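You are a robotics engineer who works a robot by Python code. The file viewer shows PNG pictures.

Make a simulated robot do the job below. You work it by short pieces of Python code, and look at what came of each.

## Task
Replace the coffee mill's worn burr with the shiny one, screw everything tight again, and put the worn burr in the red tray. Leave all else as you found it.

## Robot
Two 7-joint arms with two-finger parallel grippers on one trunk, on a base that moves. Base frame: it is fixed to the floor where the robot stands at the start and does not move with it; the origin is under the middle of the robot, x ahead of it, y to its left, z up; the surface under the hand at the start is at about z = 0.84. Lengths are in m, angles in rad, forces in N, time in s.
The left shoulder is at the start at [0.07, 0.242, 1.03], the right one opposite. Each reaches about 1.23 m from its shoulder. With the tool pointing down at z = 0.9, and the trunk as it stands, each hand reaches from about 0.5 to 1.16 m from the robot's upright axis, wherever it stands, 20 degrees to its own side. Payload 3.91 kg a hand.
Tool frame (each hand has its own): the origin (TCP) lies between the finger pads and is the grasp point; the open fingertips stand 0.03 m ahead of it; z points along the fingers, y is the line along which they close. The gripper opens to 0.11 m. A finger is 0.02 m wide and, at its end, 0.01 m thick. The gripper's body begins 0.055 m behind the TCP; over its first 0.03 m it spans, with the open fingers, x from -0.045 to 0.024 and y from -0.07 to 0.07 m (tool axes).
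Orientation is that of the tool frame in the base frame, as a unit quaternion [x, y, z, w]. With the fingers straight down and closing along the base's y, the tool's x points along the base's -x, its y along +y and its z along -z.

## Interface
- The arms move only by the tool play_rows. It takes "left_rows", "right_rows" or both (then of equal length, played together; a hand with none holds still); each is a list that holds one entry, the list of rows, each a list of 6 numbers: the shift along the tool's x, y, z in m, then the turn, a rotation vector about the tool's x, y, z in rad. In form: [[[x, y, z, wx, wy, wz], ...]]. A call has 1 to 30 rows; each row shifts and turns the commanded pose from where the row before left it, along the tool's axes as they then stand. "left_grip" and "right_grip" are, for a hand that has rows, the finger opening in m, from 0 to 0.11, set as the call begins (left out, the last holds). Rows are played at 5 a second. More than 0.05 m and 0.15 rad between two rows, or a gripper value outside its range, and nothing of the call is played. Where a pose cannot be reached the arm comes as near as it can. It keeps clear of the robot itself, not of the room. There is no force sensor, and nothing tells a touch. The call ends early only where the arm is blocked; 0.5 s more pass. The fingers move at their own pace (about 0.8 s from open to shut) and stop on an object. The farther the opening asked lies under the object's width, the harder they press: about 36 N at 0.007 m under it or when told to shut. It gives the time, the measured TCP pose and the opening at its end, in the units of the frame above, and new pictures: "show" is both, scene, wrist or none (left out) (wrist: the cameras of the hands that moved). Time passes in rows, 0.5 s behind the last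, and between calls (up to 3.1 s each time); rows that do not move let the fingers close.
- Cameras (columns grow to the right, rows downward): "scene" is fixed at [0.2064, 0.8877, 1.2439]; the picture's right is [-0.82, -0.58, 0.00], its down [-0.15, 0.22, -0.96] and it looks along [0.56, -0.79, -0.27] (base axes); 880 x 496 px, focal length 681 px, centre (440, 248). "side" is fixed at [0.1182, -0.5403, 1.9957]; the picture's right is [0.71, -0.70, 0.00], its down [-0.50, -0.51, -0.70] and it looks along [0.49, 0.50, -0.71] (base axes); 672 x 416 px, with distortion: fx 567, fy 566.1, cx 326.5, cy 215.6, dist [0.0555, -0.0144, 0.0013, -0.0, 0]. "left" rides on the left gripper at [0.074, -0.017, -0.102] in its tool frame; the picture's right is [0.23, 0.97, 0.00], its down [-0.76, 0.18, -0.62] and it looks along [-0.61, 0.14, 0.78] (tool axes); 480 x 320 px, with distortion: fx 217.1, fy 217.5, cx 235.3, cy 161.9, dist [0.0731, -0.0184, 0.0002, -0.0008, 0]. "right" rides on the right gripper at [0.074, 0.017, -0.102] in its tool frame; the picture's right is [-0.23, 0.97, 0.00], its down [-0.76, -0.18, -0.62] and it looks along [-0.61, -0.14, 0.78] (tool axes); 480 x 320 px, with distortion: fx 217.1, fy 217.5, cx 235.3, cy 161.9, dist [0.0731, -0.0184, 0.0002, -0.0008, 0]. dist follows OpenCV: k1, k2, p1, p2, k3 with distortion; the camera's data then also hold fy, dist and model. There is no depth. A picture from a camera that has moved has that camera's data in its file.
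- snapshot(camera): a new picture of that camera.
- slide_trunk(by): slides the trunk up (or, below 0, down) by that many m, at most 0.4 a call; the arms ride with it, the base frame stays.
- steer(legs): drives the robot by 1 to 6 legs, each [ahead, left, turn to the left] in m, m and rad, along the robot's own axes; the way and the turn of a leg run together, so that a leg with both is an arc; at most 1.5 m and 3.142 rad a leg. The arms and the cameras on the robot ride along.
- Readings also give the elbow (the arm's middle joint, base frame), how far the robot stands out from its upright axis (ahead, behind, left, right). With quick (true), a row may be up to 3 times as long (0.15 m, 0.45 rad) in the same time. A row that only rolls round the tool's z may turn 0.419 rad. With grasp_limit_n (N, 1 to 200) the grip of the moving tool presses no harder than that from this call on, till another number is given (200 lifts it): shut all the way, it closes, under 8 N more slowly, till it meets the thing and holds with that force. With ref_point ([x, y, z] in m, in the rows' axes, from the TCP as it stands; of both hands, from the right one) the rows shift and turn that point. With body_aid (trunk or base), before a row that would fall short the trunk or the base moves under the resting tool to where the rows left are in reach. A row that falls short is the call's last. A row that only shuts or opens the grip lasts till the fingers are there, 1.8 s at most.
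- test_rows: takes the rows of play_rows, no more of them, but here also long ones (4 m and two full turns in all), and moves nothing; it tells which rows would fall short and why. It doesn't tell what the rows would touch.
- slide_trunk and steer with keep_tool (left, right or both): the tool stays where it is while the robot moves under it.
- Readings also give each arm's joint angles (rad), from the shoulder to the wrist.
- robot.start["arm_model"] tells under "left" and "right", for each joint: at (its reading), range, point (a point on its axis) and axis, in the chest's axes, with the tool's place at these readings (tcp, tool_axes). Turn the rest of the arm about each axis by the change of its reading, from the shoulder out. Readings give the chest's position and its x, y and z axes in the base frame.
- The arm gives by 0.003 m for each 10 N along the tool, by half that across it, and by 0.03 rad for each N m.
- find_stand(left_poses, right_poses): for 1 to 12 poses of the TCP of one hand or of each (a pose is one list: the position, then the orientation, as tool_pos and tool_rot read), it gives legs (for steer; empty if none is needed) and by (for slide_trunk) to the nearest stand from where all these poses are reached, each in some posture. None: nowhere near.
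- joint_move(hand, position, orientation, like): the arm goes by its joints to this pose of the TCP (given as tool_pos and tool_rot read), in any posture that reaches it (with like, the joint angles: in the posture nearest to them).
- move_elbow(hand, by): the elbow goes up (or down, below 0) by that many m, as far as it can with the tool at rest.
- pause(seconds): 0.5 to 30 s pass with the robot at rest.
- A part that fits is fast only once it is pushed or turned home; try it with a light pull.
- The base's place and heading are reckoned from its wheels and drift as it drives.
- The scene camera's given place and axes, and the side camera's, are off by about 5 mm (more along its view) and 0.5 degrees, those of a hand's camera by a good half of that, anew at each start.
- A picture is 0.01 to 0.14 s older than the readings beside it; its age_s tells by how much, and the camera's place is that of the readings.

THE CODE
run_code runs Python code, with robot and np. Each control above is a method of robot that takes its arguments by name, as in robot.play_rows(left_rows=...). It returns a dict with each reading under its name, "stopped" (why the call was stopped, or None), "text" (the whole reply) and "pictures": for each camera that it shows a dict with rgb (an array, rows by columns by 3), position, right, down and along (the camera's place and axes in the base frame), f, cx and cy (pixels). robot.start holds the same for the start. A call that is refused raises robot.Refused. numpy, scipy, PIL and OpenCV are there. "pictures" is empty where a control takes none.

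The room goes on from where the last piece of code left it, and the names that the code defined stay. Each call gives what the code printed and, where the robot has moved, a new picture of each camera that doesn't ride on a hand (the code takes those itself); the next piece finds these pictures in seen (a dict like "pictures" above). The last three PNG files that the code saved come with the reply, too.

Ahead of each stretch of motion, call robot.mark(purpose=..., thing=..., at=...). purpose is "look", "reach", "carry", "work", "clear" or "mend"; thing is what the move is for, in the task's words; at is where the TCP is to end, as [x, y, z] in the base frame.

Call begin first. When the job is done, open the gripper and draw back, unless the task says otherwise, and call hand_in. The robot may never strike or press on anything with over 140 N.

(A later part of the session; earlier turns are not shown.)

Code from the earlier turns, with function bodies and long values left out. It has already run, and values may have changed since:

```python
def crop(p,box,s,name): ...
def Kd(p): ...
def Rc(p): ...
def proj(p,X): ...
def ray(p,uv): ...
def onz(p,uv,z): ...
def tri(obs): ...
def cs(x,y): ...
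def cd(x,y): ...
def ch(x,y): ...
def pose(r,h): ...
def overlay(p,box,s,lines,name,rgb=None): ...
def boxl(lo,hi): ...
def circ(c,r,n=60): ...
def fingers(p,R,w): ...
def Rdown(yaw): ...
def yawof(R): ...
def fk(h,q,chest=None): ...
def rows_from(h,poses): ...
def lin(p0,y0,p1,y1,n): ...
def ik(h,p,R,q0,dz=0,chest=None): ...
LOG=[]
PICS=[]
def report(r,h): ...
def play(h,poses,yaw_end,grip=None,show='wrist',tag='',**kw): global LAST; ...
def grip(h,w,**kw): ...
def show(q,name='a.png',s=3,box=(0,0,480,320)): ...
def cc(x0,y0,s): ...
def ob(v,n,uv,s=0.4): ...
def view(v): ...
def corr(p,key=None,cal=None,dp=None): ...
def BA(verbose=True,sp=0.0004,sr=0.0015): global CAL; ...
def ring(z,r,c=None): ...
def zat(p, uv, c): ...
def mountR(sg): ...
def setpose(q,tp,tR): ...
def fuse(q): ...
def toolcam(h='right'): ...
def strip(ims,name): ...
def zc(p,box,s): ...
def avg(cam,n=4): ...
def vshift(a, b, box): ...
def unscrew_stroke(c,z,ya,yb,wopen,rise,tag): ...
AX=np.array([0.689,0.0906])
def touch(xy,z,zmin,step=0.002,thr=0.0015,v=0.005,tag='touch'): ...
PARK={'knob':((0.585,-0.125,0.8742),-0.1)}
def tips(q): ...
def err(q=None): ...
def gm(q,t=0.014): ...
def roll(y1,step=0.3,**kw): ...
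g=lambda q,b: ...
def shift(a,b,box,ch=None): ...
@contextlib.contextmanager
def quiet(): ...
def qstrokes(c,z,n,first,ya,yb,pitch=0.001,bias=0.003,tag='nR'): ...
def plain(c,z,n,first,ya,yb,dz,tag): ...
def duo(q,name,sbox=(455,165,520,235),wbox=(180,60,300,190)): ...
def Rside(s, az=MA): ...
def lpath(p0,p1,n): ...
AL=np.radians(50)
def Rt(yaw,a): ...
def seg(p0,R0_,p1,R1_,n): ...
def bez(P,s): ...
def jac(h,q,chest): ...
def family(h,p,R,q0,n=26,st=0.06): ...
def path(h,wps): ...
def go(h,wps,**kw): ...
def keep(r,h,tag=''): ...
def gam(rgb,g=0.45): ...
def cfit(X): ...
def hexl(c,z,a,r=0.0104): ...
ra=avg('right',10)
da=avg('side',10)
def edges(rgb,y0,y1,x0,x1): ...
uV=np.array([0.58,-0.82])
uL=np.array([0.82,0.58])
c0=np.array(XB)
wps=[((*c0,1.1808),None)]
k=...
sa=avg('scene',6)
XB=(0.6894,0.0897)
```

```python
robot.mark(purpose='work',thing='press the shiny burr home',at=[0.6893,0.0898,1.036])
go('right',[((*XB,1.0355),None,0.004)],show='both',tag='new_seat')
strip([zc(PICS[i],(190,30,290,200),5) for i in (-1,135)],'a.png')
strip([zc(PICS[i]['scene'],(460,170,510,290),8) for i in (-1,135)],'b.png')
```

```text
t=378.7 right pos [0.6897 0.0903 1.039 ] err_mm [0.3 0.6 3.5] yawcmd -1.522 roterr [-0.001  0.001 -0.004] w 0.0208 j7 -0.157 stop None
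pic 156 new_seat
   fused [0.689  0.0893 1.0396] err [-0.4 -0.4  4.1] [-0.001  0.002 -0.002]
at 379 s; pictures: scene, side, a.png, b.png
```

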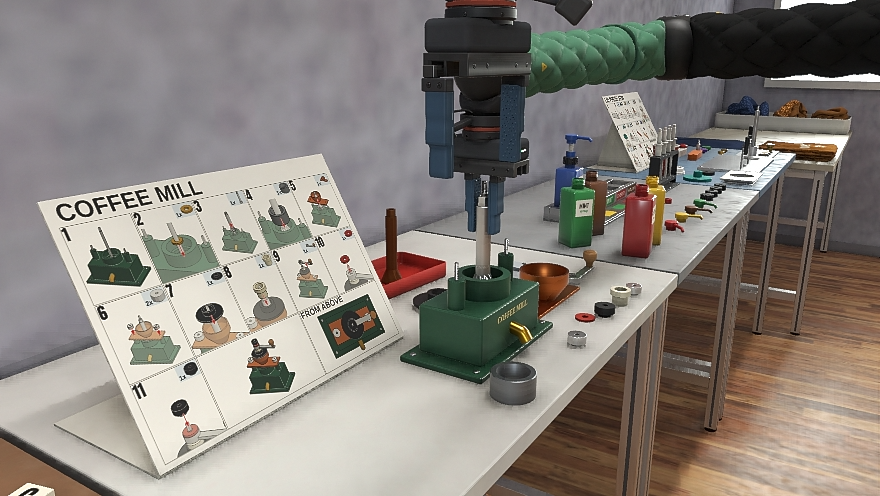

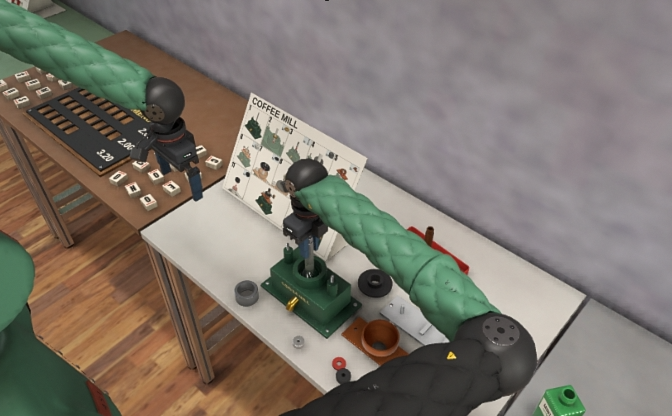

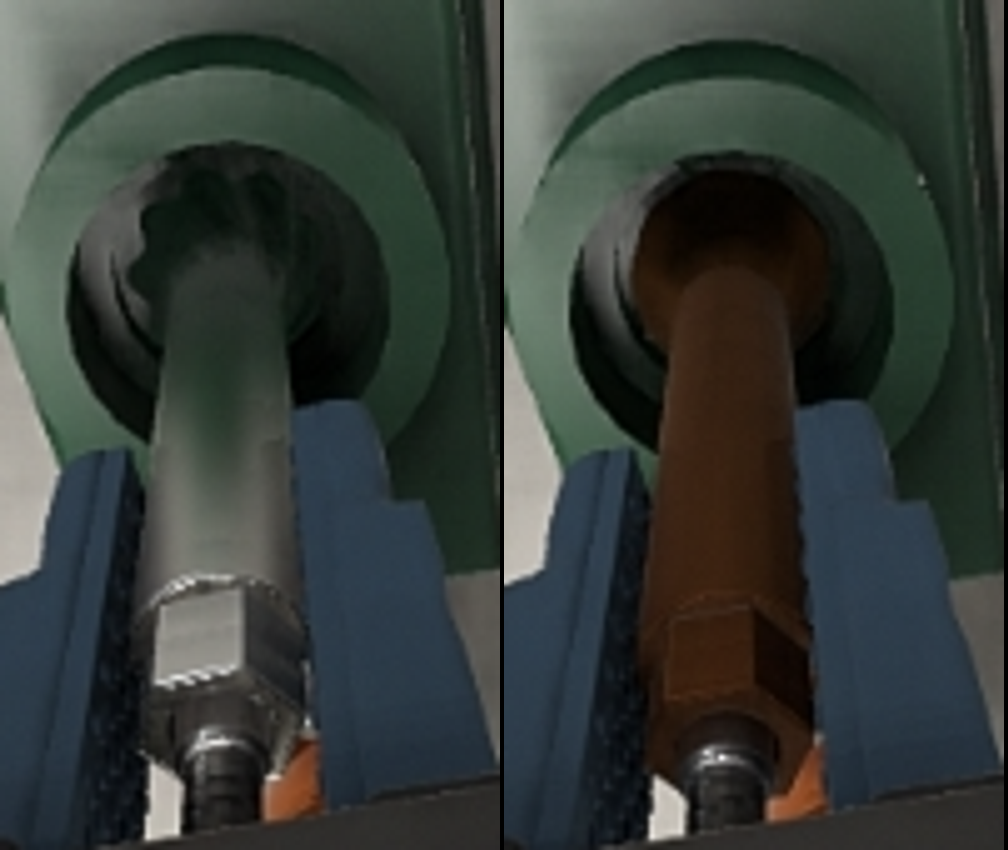

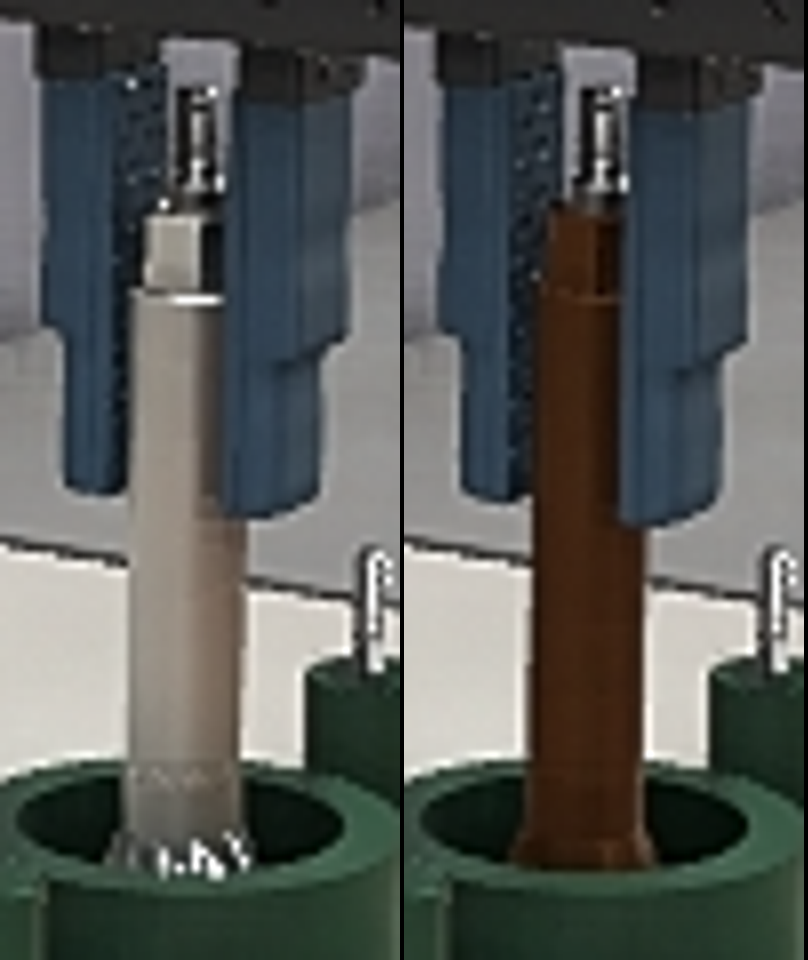

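```python
for i in range(118,136):
    q=PICS[i];print(i,q.get('tag'),q['tp'],q['cmd'][0],np.round((q['tR']*q['cmd'][1].inv()).as_rotvec(),4),np.round(q['cmd'][1].apply([0,0,1]),3),q['w'])
print(PARK)
k=[j for j,l in enumerate(LOG) if str(l[0]).startswith('ring')]
for j in range(k[0]-1,k[-1]+5): print(j,LOG[j][0],LOG[j][3],np.round(LOG[j][4].apply([0,0,1]),2),LOG[j][2]['right_width'],LOG[j][2]['right_joint angles'])
strip([zc(PICS[i],(120,0,360,220),2.2) for i in (127,129,131)],'a.png')
strip([zc(PICS[i],(120,0,360,220),2.2) for i in (132,133,134)],'b.png')
strip([zc(PICS[i]['scene'],(400,60,640,420),2.2) for i in (128,131,132)],'c.png')
```

```text
Traceback (most recent call last):
  File "code92", line 2, in <module>
    q=PICS[i];print(i,q.get('tag'),q['tp'],q['cmd'][0],np.round((q['tR']*q['cmd'][1].inv()).as_rotvec(),4),np.round(q['cmd'][1].apply([0,0,1]),3),q['w'])
                                                                         ^^^^^^^^^^^^^^^
AttributeError: 'float' object has no attribute 'inv'
at 379 s; pictures: none, as the robot has not moved
```

```python
for i in range(118,136):
    q=PICS[i];print(i,q.get('tag'),q['tp'],q['cmd'],np.round(q['tR'].apply([0,0,1]),4),np.round(q['tR'].apply([0,1,0]),4),q['w'])
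print(PARK)
k=[j for j,l in enumerate(LOG) if str(l[0]).startswith('ring')]
for j in range(k[0]-1,k[-1]+5): print(j,LOG[j][0],LOG[j][3],np.round(LOG[j][4].apply([0,0,1]),2),LOG[j][2]['right_width'],LOG[j][2]['right_joint angles'])
strip([zc(PICS[i],(120,0,360,220),2.2) for i in (127,129,131)],'a.png')
strip([zc(PICS[i],(120,0,360,220),2.2) for i in (132,133,134)],'b.png')
strip([zc(PICS[i]['scene'],(400,60,640,420),2.2) for i in (128,131,132)],'c.png')
```

```text
118 hop_grip [0.6877 0.0902 1.0329] (array([0.689 , 0.0906, 1.0325]), -1.522) [ 0.0003 -0.0054 -1.    ] [ 0.9986  0.0522 -0.    ] 0.0844
119 hop_lift [0.6885 0.0902 1.0611] (array([0.689 , 0.0906, 1.06  ]), -1.522) [-0.0002 -0.005  -1.    ] [ 0.9987  0.0502 -0.0004] 0.0844
120 hop_hover [ 0.6986 -0.1285  0.9338] (array([ 0.7  , -0.127,  0.932]), -1.522) [-0.0007 -0.0062 -1.    ] [ 0.9987  0.0507 -0.001 ] 0.0844
121 hop_down [ 0.6998 -0.1272  0.9152] (array([ 0.7  , -0.127,  0.914]), -1.522) [ 0.0004 -0.0052 -1.    ] [0.9987 0.0514 0.0001] 0.0844
122 hop_down2 [ 0.6992 -0.1274  0.9142] (array([ 0.7   , -0.127 ,  0.9128]), -1.522) [-0.0002 -0.0046 -1.    ] [ 0.9987  0.0503 -0.0004] 0.0844
123 hop_released [ 0.699  -0.1272  0.9137] (array([ 0.7   , -0.127 ,  0.9128]), -1.522) [-0.0004 -0.005  -1.    ] [ 0.9987  0.0502 -0.0007] 0.0992
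124 ring_pre [0.691  0.0526 0.9944] (array([0.6909, 0.0526, 0.9954]), -1.522) [-0.0367  0.7637 -0.6446] [0.9988 0.049  0.0012] 0.0992
125 ring_pre2 [0.6898 0.0741 0.9775] (array([0.6897, 0.0756, 0.9769]), -1.522) [-0.0404  0.7621 -0.6461] [ 0.9987  0.0518 -0.0013] 0.0687
126 ring_pre3 [0.6901 0.0779 0.9773] (array([0.6897, 0.0788, 0.9767]), -1.522) [-0.0395  0.7623 -0.6461] [ 0.9987  0.051  -0.001 ] 0.0643
127 ring_grip [0.689  0.078  0.9772] (array([0.6897, 0.0788, 0.9767]), -1.522) [-0.0386  0.7633 -0.6449] [ 0.9989  0.0478 -0.0031] 0.0578
128 ring_lift [0.6884 0.0787 0.9886] (array([0.6897, 0.0788, 0.9887]), -1.522) [-0.0373  0.7632 -0.645 ] [0.9988 0.0496 0.001 ] 0.0578
129 ring_out [0.6889 0.079  1.0314] (array([0.6897, 0.0788, 1.0317]), -1.522) [-0.036   0.7627 -0.6457] [0.9988 0.048  0.0009] 0.0578
130 ring_hover [0.5763 0.1877 0.9057] (array([0.5757, 0.1875, 0.905 ]), -1.522) [-0.0367  0.7629 -0.6455] [0.9988 0.0481 0.0001] 0.0578
131 ring_down [0.5761 0.1872 0.8892] (array([0.5757, 0.1875, 0.8861]), -1.522) [-0.0385  0.7649 -0.643 ] [0.9987 0.0505 0.0002] 0.0578
132 ring_released [0.5764 0.1877 0.8867] (array([0.5757, 0.1875, 0.8861]), -1.522) [-0.0367  0.7645 -0.6436] [0.9988 0.0487 0.0009] 0.0699
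133 worn_above [0.6889 0.0904 1.0911] (array([0.689 , 0.0906, 1.09  ]), -1.522) [-0.0007 -0.0032 -1.    ] [ 0.9989  0.0476 -0.0008] 0.0357
134 worn_pre [0.6877 0.0903 1.038 ] (array([0.689 , 0.0906, 1.038 ]), -1.522) [ 0.0004 -0.003  -1.    ] [0.9989 0.0461 0.0003] 0.0357
135 worn_grip [0.6889 0.0911 1.0386] (array([0.6896, 0.0906, 1.038 ]), -1.522) [-0.0007 -0.0054 -1.    ] [ 0.9989  0.0469 -0.001 ] 0.0208
{'knob': ((0.585, -0.125, 0.8742), -0.1), 'crank': ((0.7, -0.245, 0.873), -1.522), 'bush': ((0.5845, -0.19, 0.889), -1.522), 'lid': ((0.8305, 0.0, 0.8813), -1.522), 'nutR': ((0.5845, -0.2545, 0.876), -0.735), 'nutL': ((0.5748, 0.0094, 0.8752), -0.735), 'hop': ((0.6995, -0.127, 0.915), -1.522), 'ring': ((0.576, 0.1874, 0.889), -1.522)}
217 hop_released [ 0.7    -0.127   0.9128] [ 0.  0. -1.] 0.0992 [1.356, 0.735, -1.634, 1.932, -1.803, 1.438, -0.405]
218 ring_pre [0.6909 0.0526 0.9954] [-0.04  0.77 -0.64] 0.0992 [1.141, 0.667, -1.349, 1.927, -1.494, 0.85, -0.559]
219 ring_pre2 [0.6897 0.0756 0.9769] [-0.04  0.77 -0.64] 0.0687 [1.127, 0.628, -1.365, 1.904, -1.527, 0.834, -0.545]
220 ring_pre3 [0.6897 0.0788 0.9767] [-0.04  0.77 -0.64] 0.0643 [1.131, 0.621, -1.368, 1.901, -1.532, 0.834, -0.536]
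221 ring_grip [0.6897 0.0788 0.9767] [-0.04  0.77 -0.64] 0.0578 [1.129, 0.62, -1.367, 1.899, -1.531, 0.834, -0.534]
222 ring_lift [0.6897 0.0788 0.9887] [-0.04  0.77 -0.64] 0.0578 [1.14, 0.621, -1.36, 1.911, -1.534, 0.841, -0.518]
223 ring_out [0.6897 0.0788 1.0317] [-0.04  0.77 -0.64] 0.0578 [1.182, 0.625, -1.332, 1.936, -1.51, 0.876, -0.478]
224 ring_hover [0.5757 0.1875 0.905 ] [-0.04  0.77 -0.64] 0.0578 [1.072, 0.473, -1.522, 1.99, -1.923, 0.719, -0.176]
225 ring_down [0.5757 0.1875 0.8861] [-0.04  0.77 -0.64] 0.0578 [1.052, 0.471, -1.531, 1.974, -1.929, 0.705, -0.197]
226 ring_released [0.5757 0.1875 0.8861] [-0.04  0.77 -0.64] 0.0699 [1.051, 0.471, -1.531, 1.972, -1.929, 0.703, -0.201]
227  [0.655 0.097 1.14 ] [ 0.  0. -1.] 0.0699 [1.644, 0.372, -1.548, 1.901, -1.499, 1.593, -0.089]
228 worn_above [0.689  0.0906 1.09  ] [ 0.  0. -1.] 0.0357 [1.59, 0.372, -1.585, 1.834, -1.564, 1.559, -0.155]
229 worn_pre [0.689  0.0906 1.038 ] [ 0.  0. -1.] 0.0357 [1.543, 0.368, -1.632, 1.831, -1.621, 1.508, -0.154]
230  [0.6896 0.0906 1.038 ] [ 0.  0. -1.] 0.0277 [1.545, 0.368, -1.632, 1.829, -1.621, 1.51, -0.155]
at 379 s; pictures: a.png, b.png, c.png
```

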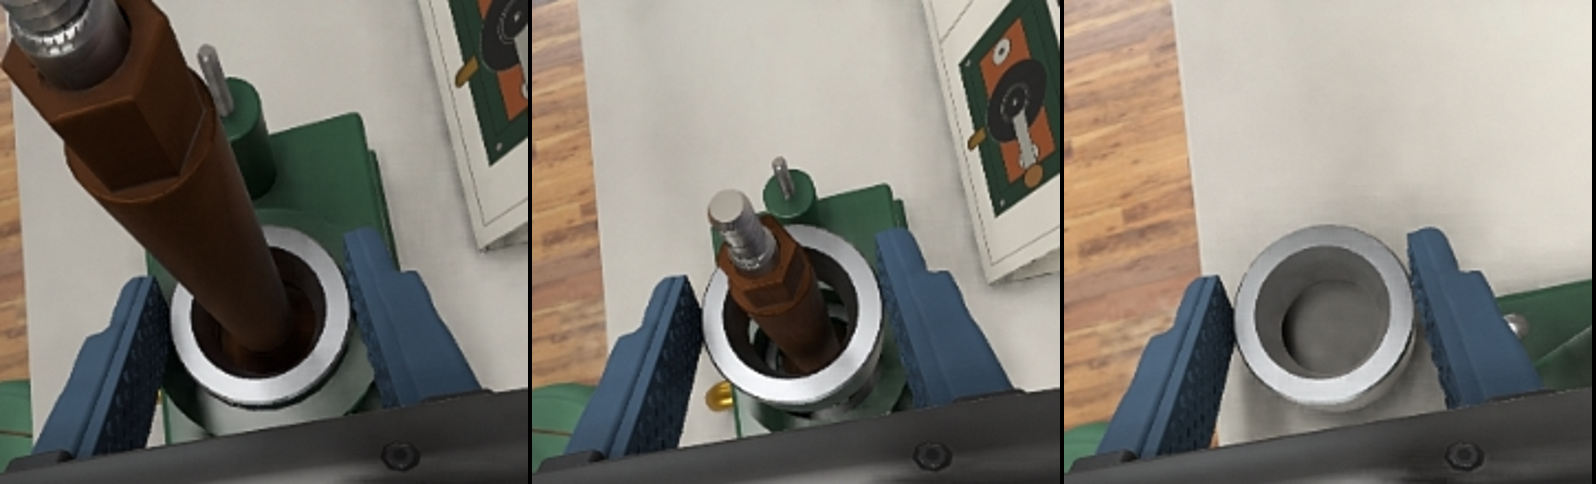

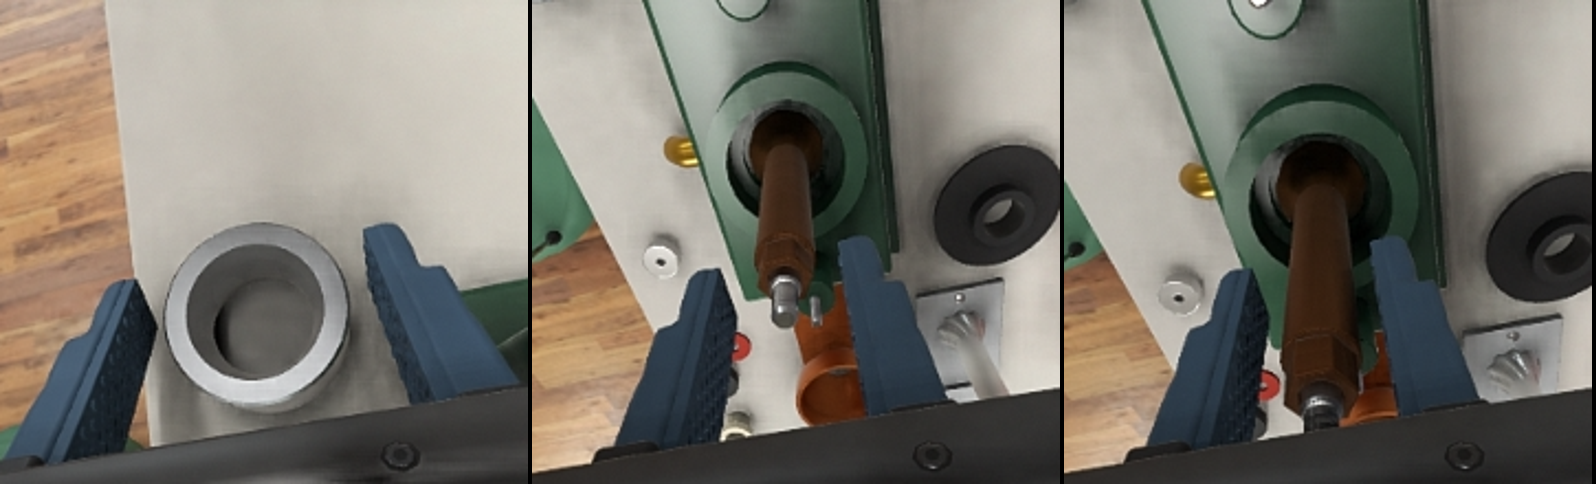

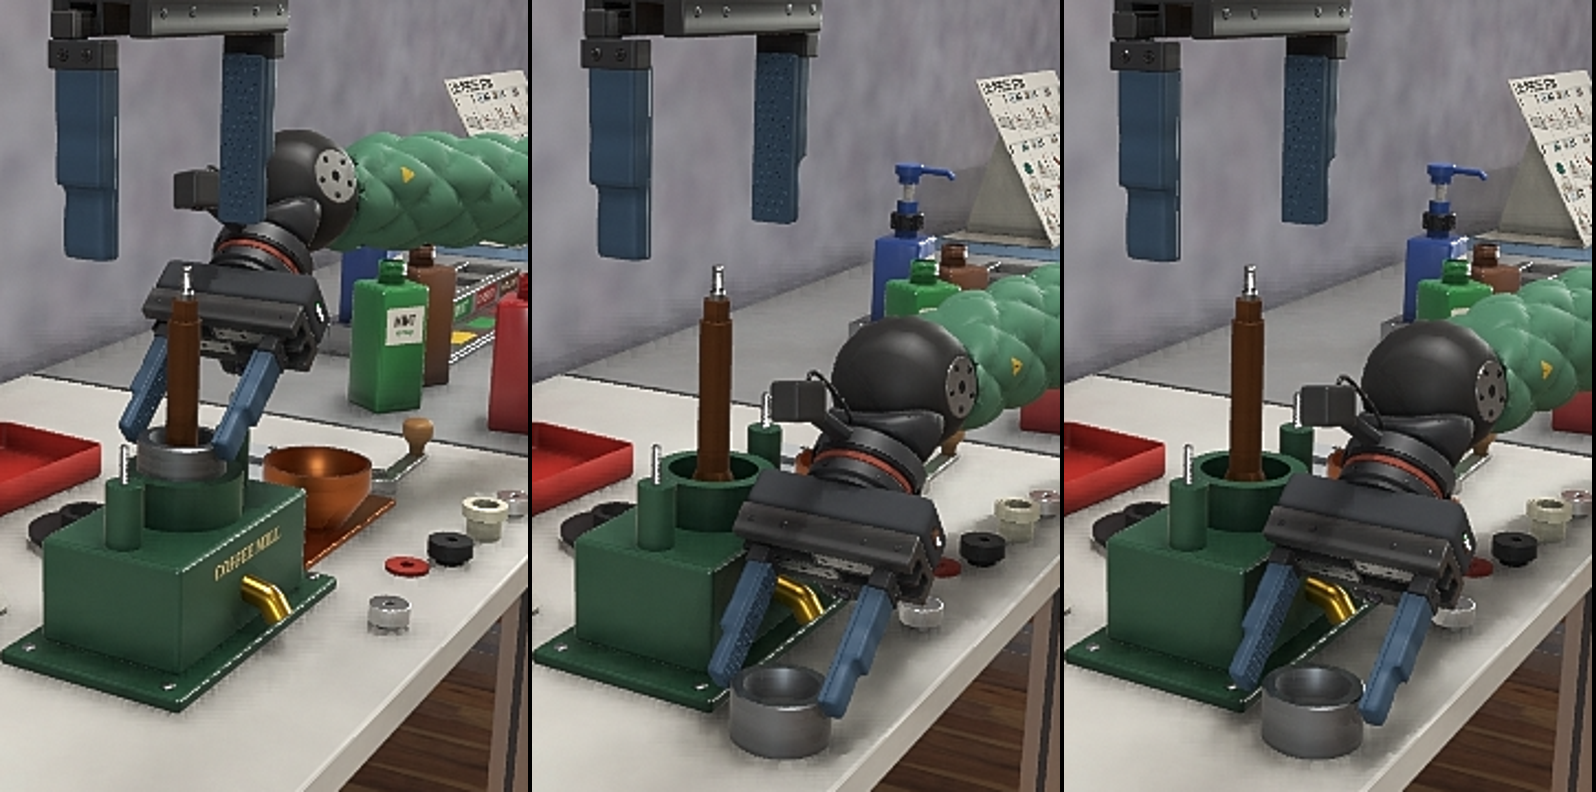

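```python
print(AL)
robot.mark(purpose='clear',thing='shiny burr',at=[0.6894,0.0897,1.125])
go('right',[((*XB,1.0385),None)],show=None)
grip('right',0.05,show=None)
go('right',[((*XB,1.128),None,0.03)],grip=0.07,show='both',tag='new_left')
robot.mark(purpose='reach',thing='ring burr',at=[0.5757,0.1875,0.889])
go('right',[((0.655,0.097,1.14),None,None,0.1),((0.60,0.115,1.12),None,None,0.45),((0.578,0.15,1.05),None,None,AL),((0.5757,0.180,0.97),None,None,AL),((0.5757,0.1875,0.905),None,0.02,AL)],show='both',tag='ring2_hover')
q=PICS[-1];c=corr(q)
overlay(c,(170,70,310,200),6,[ring(0.870,0.029,(0.575,0.20))]+tips(q),'a.png')
strip([zc(PICS[i],(170,70,310,200),5) for i in (-1,132)],'b.png')
```

```text
0.8726646259971648
t=379.1 right pos [0.6897 0.0903 1.039 ] err_mm [0.3 0.6 0.5] yawcmd -1.522 roterr [-0.001  0.001 -0.004] w 0.0207 j7 -0.157 stop None
t=380.0 right pos [0.6898 0.0904 1.0403] err_mm [0.4 0.7 1.8] yawcmd -1.522 roterr [-0.003  0.003 -0.001] w 0.0498 j7 -0.157 stop None
t=381.0 right pos [0.6906 0.0923 1.1299] err_mm [1.2 2.6 1.9] yawcmd -1.522 roterr [-0.004  0.007 -0.001] w 0.0698 j7 -0.162 stop None
pic 157 new_left
   fused [0.6904 0.0924 1.1299] err [1.  2.7 1.9] [-0.004  0.005 -0.001]
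t=384.5 right pos [0.5758 0.1874 0.904 ] err_mm [ 0.1 -0.1 -1. ] yawcmd -1.522 roterr [-0.004 -0.004 -0.004] w 0.0698 j7 -0.175 stop None
pic 158 ring2_hover
   fused [0.5757 0.1873 0.9044] err [ 0.  -0.2 -0.6] [-0.003 -0.005 -0.003]
at 385 s; pictures: scene, side, a.png, b.png
```

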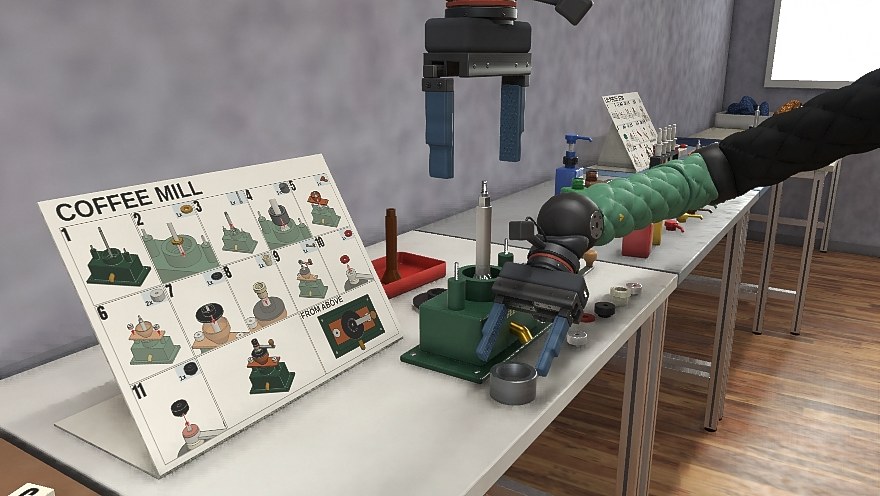

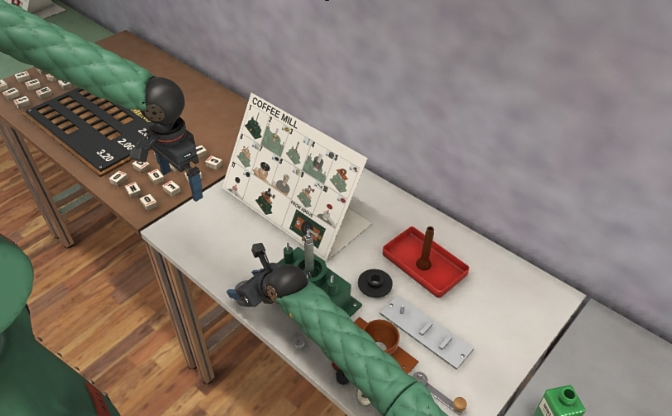

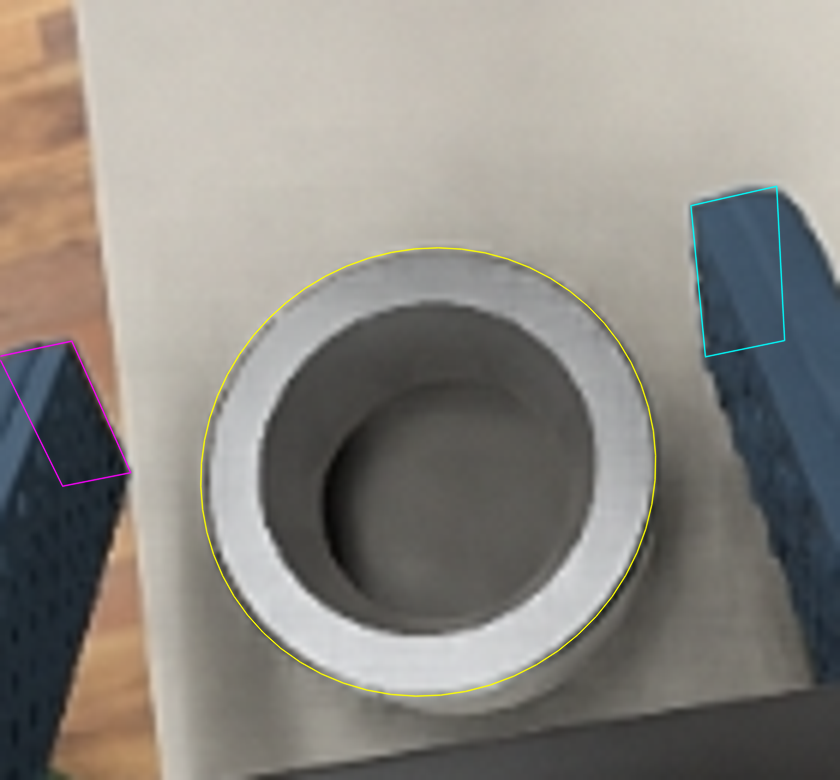

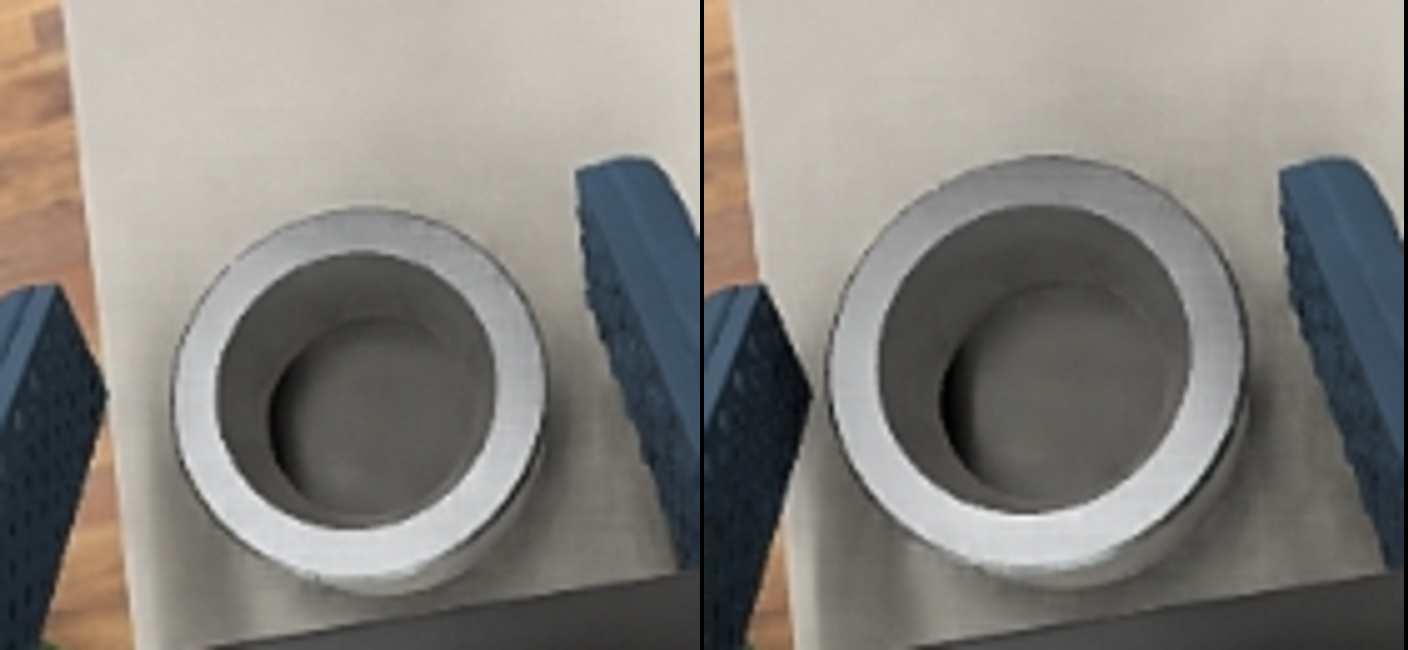

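```python
go('right',[((0.5757,0.1875,0.8888),None,0.008)],show=None)
grip('right',0.0,show='both',tag='ring2_grip');iR2=len(PICS)-1
robot.mark(purpose='carry',thing='ring burr into the cup',at=[0.6897,0.0788,0.977])
go('right',[((0.5757,0.1875,0.905),None,0.008),((0.5757,0.185,0.96),None,0.025)],show='both',tag='ring2_lift')
strip([zc(PICS[i],(170,70,310,200),3.7) for i in (iR2,-1,129)],'b.png')
```

```text
t=385.5 right pos [0.5758 0.1867 0.8889] err_mm [ 0.1 -0.8  0.1] yawcmd -1.522 roterr [-0.004 -0.004 -0.004] w 0.0698 j7 -0.19 stop None
t=386.8 right pos [0.5756 0.1868 0.8884] err_mm [-0.1 -0.7 -0.4] yawcmd -1.522 roterr [-0.009 -0.    -0.002] w 0.0574 j7 -0.188 stop None
pic 159 ring2_grip
   fused [0.5756 0.1869 0.8879] err [-0.1 -0.6 -0.9] [-0.009 -0.001 -0.002]
t=388.4 right pos [0.5734 0.1844 0.9611] err_mm [-2.3 -0.6  1.1] yawcmd -1.522 roterr [-0.004 -0.001 -0.004] w 0.0574 j7 -0.12 stop None
pic 160 ring2_lift
   fused [0.5739 0.1852 0.961 ] err [-1.8  0.2  1. ] [-0.004 -0.001 -0.004]
at 388 s; pictures: scene, side, b.png
```

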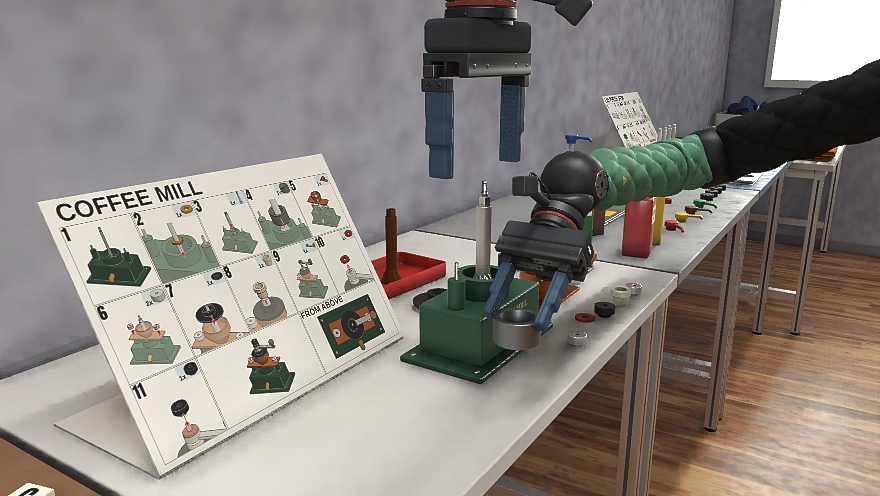

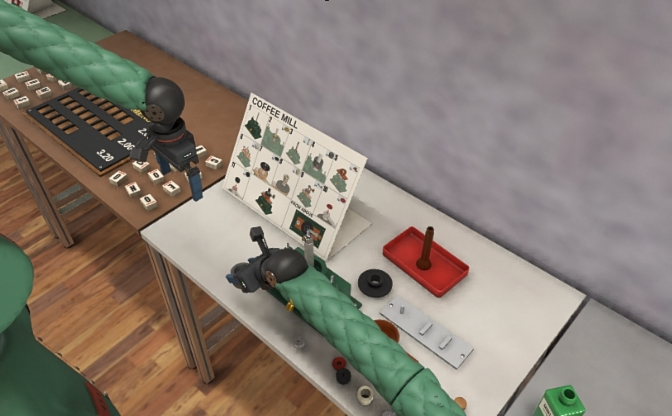

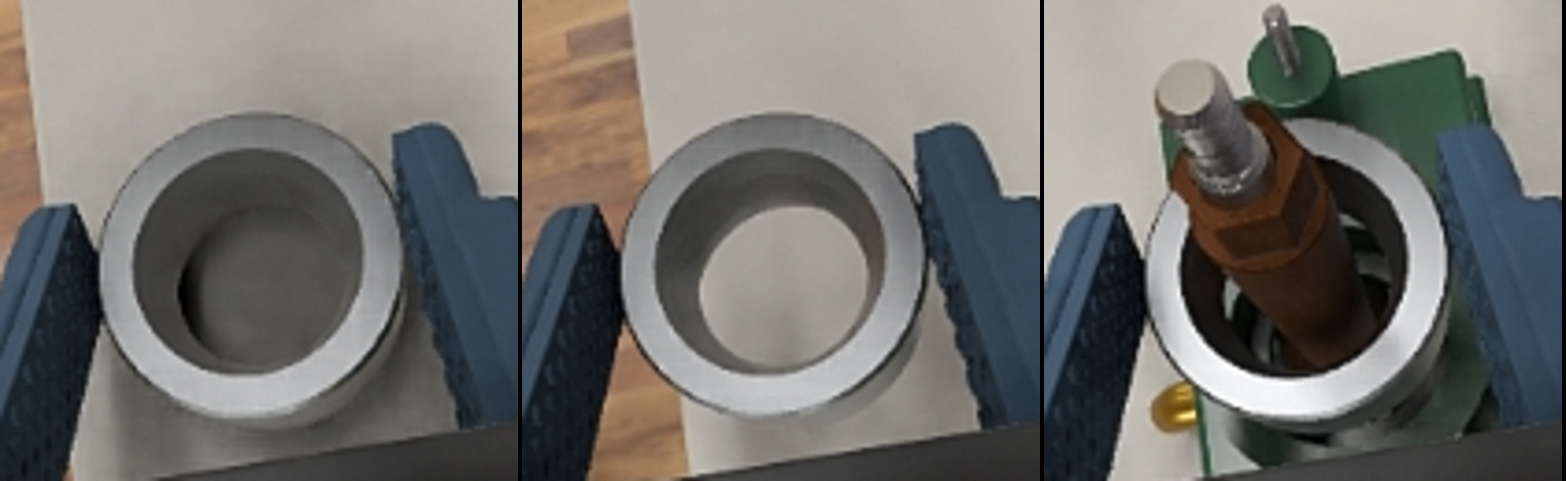

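```python
GR=np.array([0.6895,0.0780])
go('right',[((0.58,0.15,1.07),None),((0.62,0.10,1.145),None),((*GR,1.15),None,0.025),((*GR,1.11),None,0.015),((*GR,1.03),None,0.02),((*GR,1.003),None,0.01)],show='both',tag='ring2_over')
q=PICS[-1];ra=avg('right',6);sa=avg('scene',6)
strip([zc(ra,(170,70,310,200),5.5),zc(PICS[128],(170,70,310,200),5.5)],'a.png')
strip([zc(sa,(450,235,520,305),11),zc(PICS[128]['scene'],(450,235,520,305),11)],'b.png')
```

```text
t=392.8 right pos [0.6887 0.0757 1.003 ] err_mm [-0.8 -2.3  0. ] yawcmd -1.522 roterr [-0.002  0.001 -0.003] w 0.0574 j7 -0.506 stop None
pic 161 ring2_over
   fused [0.6887 0.0764 1.0028] err [-0.8 -1.6 -0.2] [-0.002  0.001 -0.003]
at 393 s; pictures: scene, side, a.png, b.png
```

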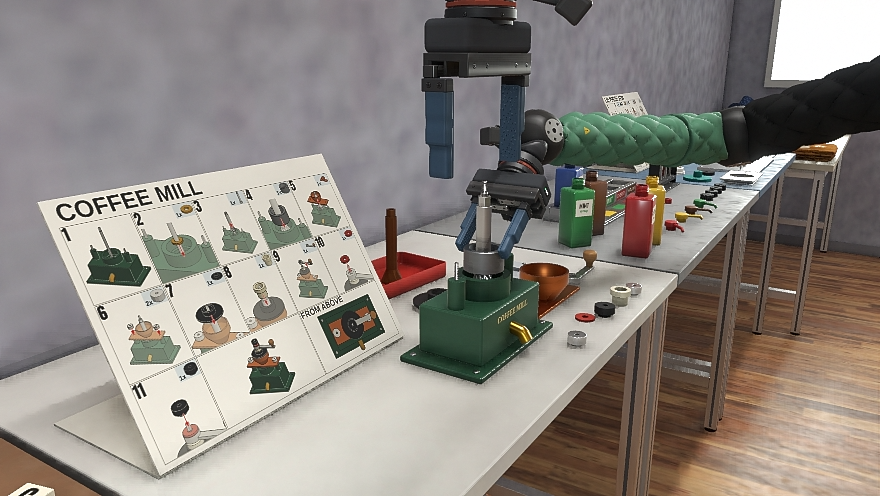

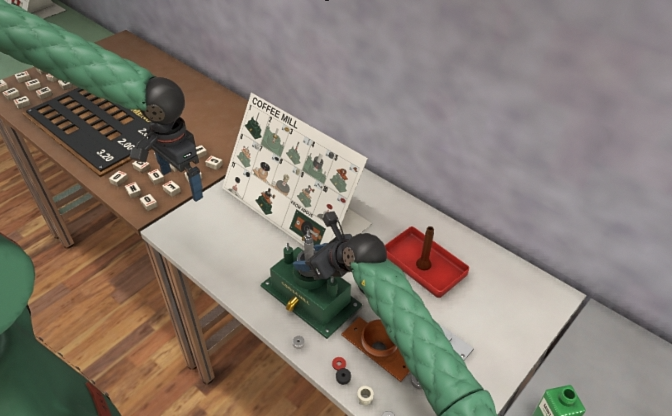

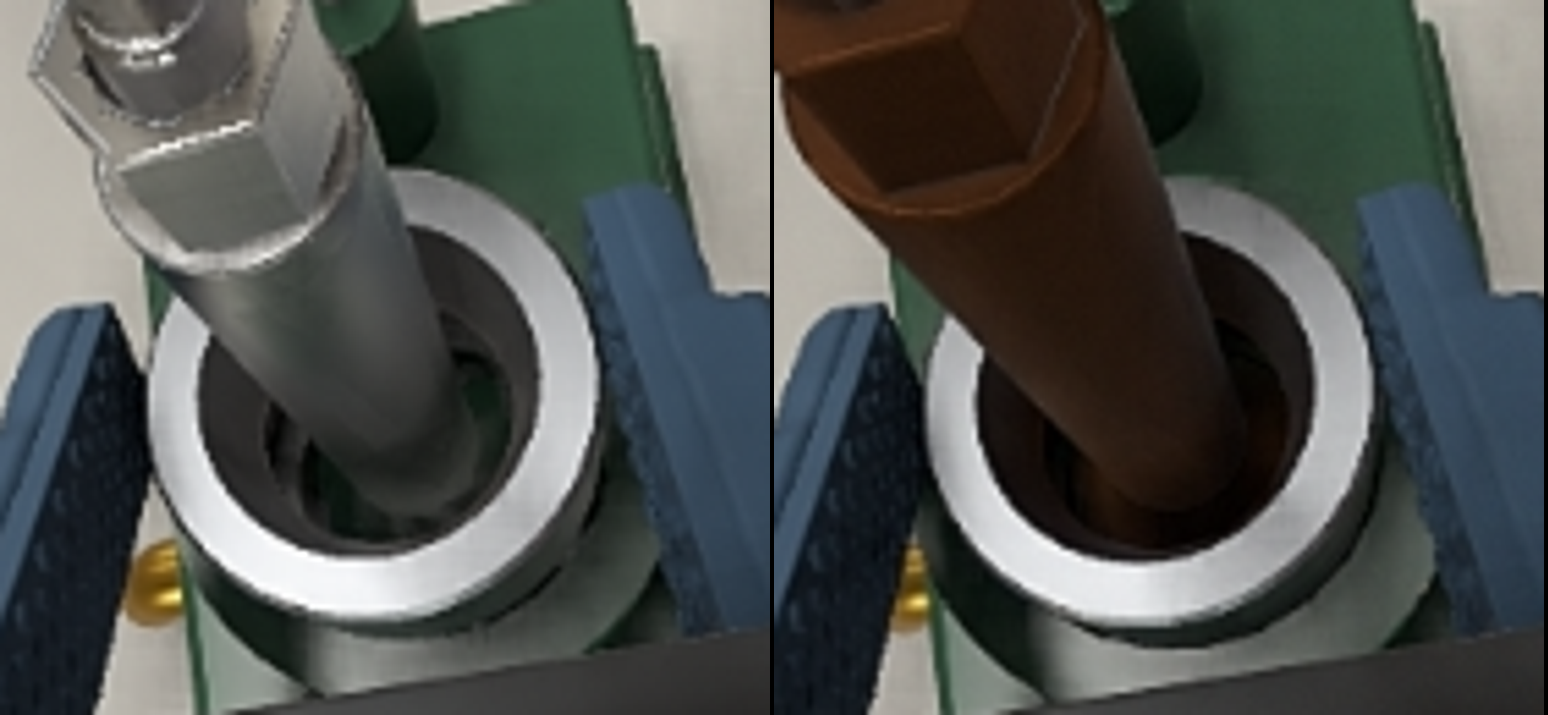

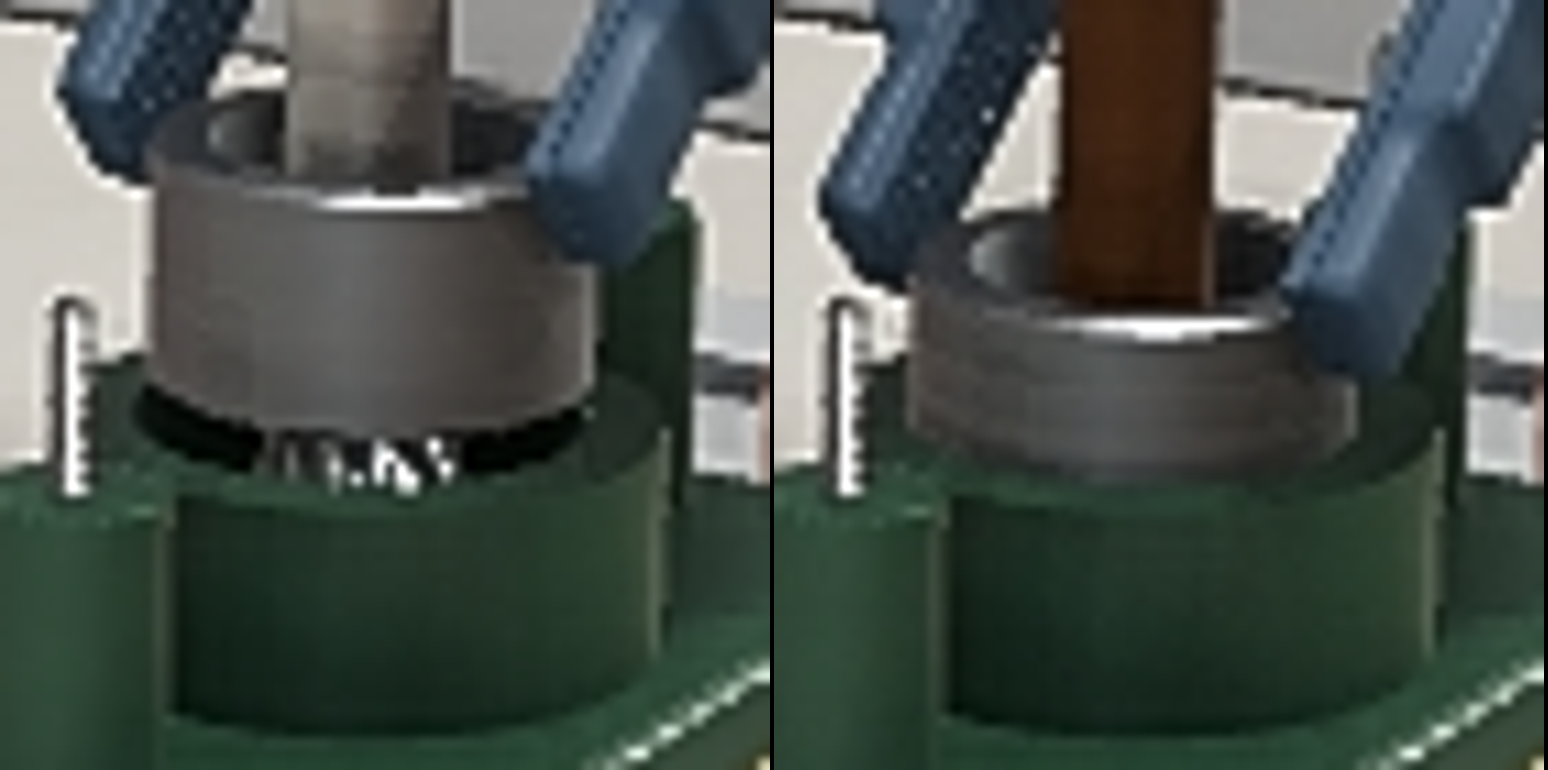

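```python
def fitring(p,c,z,r,sgn,angs,chan=None,span=2.5,rgb=None):
    # find edge along radial rays; returns 3D pts on plane z
    from scipy.ndimage import map_coordinates
    g=(p['rgb'] if rgb is None else rgb).astype(float)
    g=g.mean(2) if chan is None else g@np.array(chan)
    out=[]
    for a in np.radians(angs):
        rr=r+np.linspace(-span,span,51)/1000
        X=np.c_[c[0]+rr*np.cos(a),c[1]+rr*np.sin(a),np.full(51,z)]
        uv=proj(p,X);v=map_coordinates(g,[uv[:,1],uv[:,0]],order=3)
        d=np.gradient(v)*sgn;k=np.argmax(d)
        if 1<k<49: out.append(np.r_[X[k],d[k]])
    return np.array(out)
def withrgb(q,rgb): 
    c=corr(q);c['rgb']=rgb;return c
for nm,c,q in (('now',withrgb(PICS[-1],ra['rgb']),PICS[-1]),('128',corr(PICS[128]),PICS[128]),('127',corr(PICS[127]),PICS[127])):
    zt=q['tp'][2]-0.0187+(0.0008 if nm=='now' else 0)
    X=fitring(c,(q['tp'][0]-0.0005,q['tp'][1]+0.0125),zt,0.0215,1,list(range(185,400,6)))
    X=X[X[:,3]>4];cen,r=cfit(X);print(nm,'ring inner',cen,r,len(X),'rel',cen-q['tp'][:2])
    X=fitring(c,AX,0.949,0.040,-1,list(range(215,345,5)),chan=[0,1,0]);print(np.round((np.linalg.norm(X[:,:2]-AX,axis=1))*1e3,1))
im1=overlay(withrgb(PICS[-1],ra['rgb']),(150,40,310,200),5,[ring(0.949,0.04),ring(0.949,0.0295),ring(1.0465,0.0105),hexl(AX,1.0605,3,0.0088)],None)
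im2=overlay(corr(PICS[128]),(150,40,310,200),5,[ring(0.949,0.04),ring(0.949,0.0295),ring(1.0465,0.0105),hexl(AX,1.0605,3,0.0088)],None)
strip([im1,im2],'a.png')
```

```text
now ring inner [0.6879 0.0901] 0.021651209610479793 36 rel [-0.0009  0.0137]
[38.5 41.  40.9 38.5 38.5 39.4 40.  38.3 38.4 41.7 40.8 41.9 38.1 40.1
 39.9 40.  40.4 40.4 40.1 41.2]
128 ring inner [0.6876 0.0918] 0.021551079265765258 36 rel [-0.0008  0.0131]
[41.5 41.4 39.3 39.1 39.4 39.9 38.1 39.  39.9 42.  40.8 39.1 40.1 40.2
 39.3 39.1 38.2 39.9 40.1 40.  39.9 39.7 38.  38.3]
127 ring inner [0.6881 0.091 ] 0.021558571970363868 36 rel [-0.0008  0.013 ]
[41.9 42.2 39.9 39.7 41.7 40.8 39.8 38.2 39.1 38.1 38.2 38.6 37.8 39.5
 38.  39.7 40.  39.9 40.2 39.8 39.4 41.  38.4 38.8]
at 393 s; pictures: a.png
```

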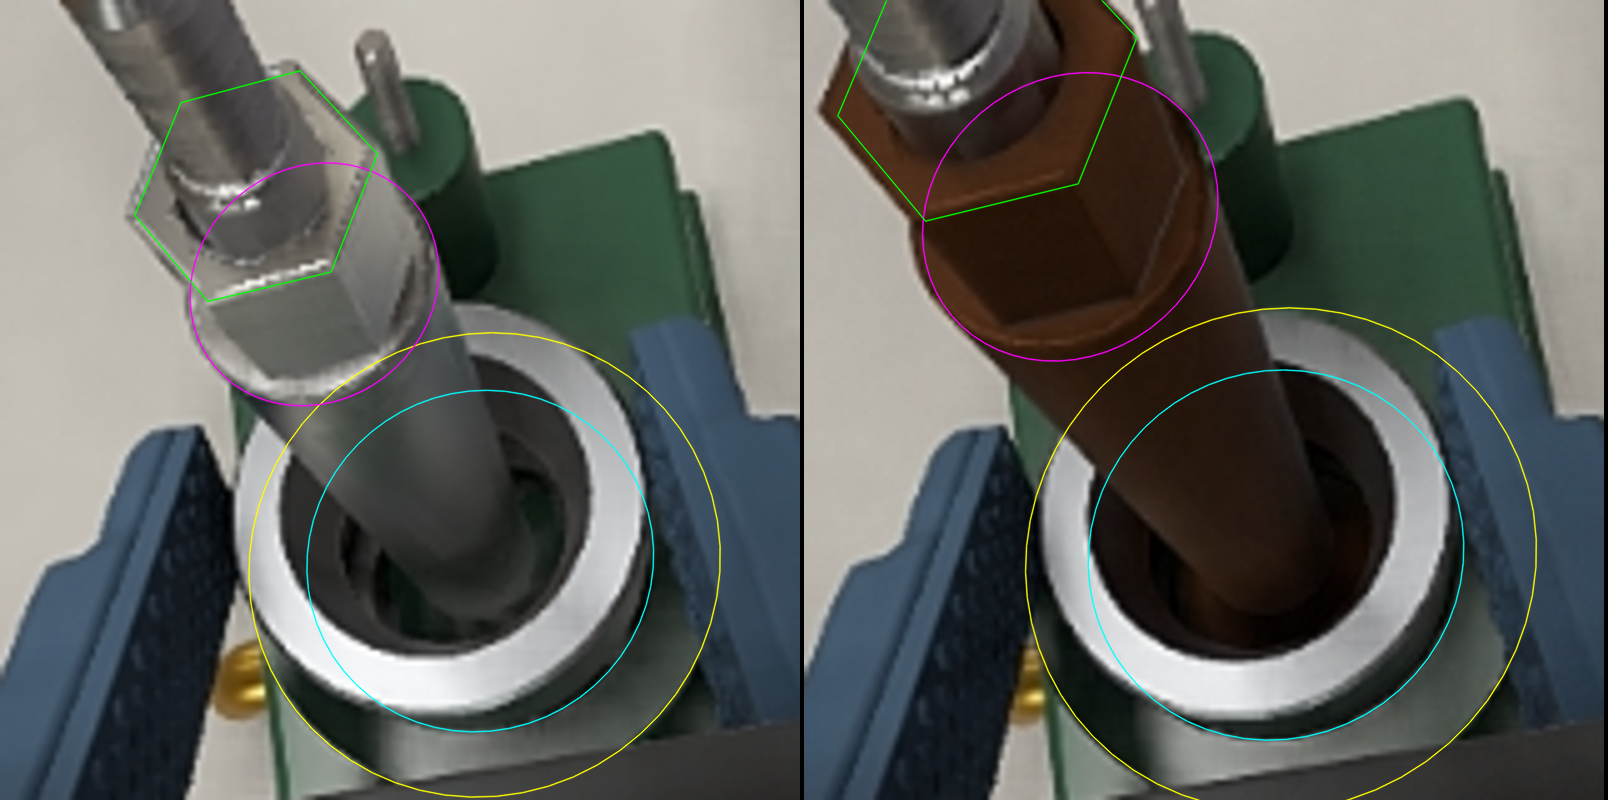

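```python
GR=np.array([0.6899,0.0792])
go('right',[((*GR,1.001),None,0.004),((*GR,0.994),None,0.003)],show='both',tag='ring2_in1')
sa=avg('scene',6)
strip([zc(sa,(450,235,520,305),11),zc(PICS[128]['scene'],(450,235,520,305),11)],'b.png')
```

```text
t=393.8 right pos [0.6896 0.0787 0.998 ] err_mm [-0.3 -0.5  4. ] yawcmd -1.522 roterr [ 0.002  0.002 -0.003] w 0.0574 j7 -0.511 stop None
pic 162 ring2_in1
   fused [0.69   0.0787 0.9974] err [ 0.1 -0.5  3.4] [ 0.002  0.002 -0.003]
at 394 s; pictures: scene, side, b.png
```

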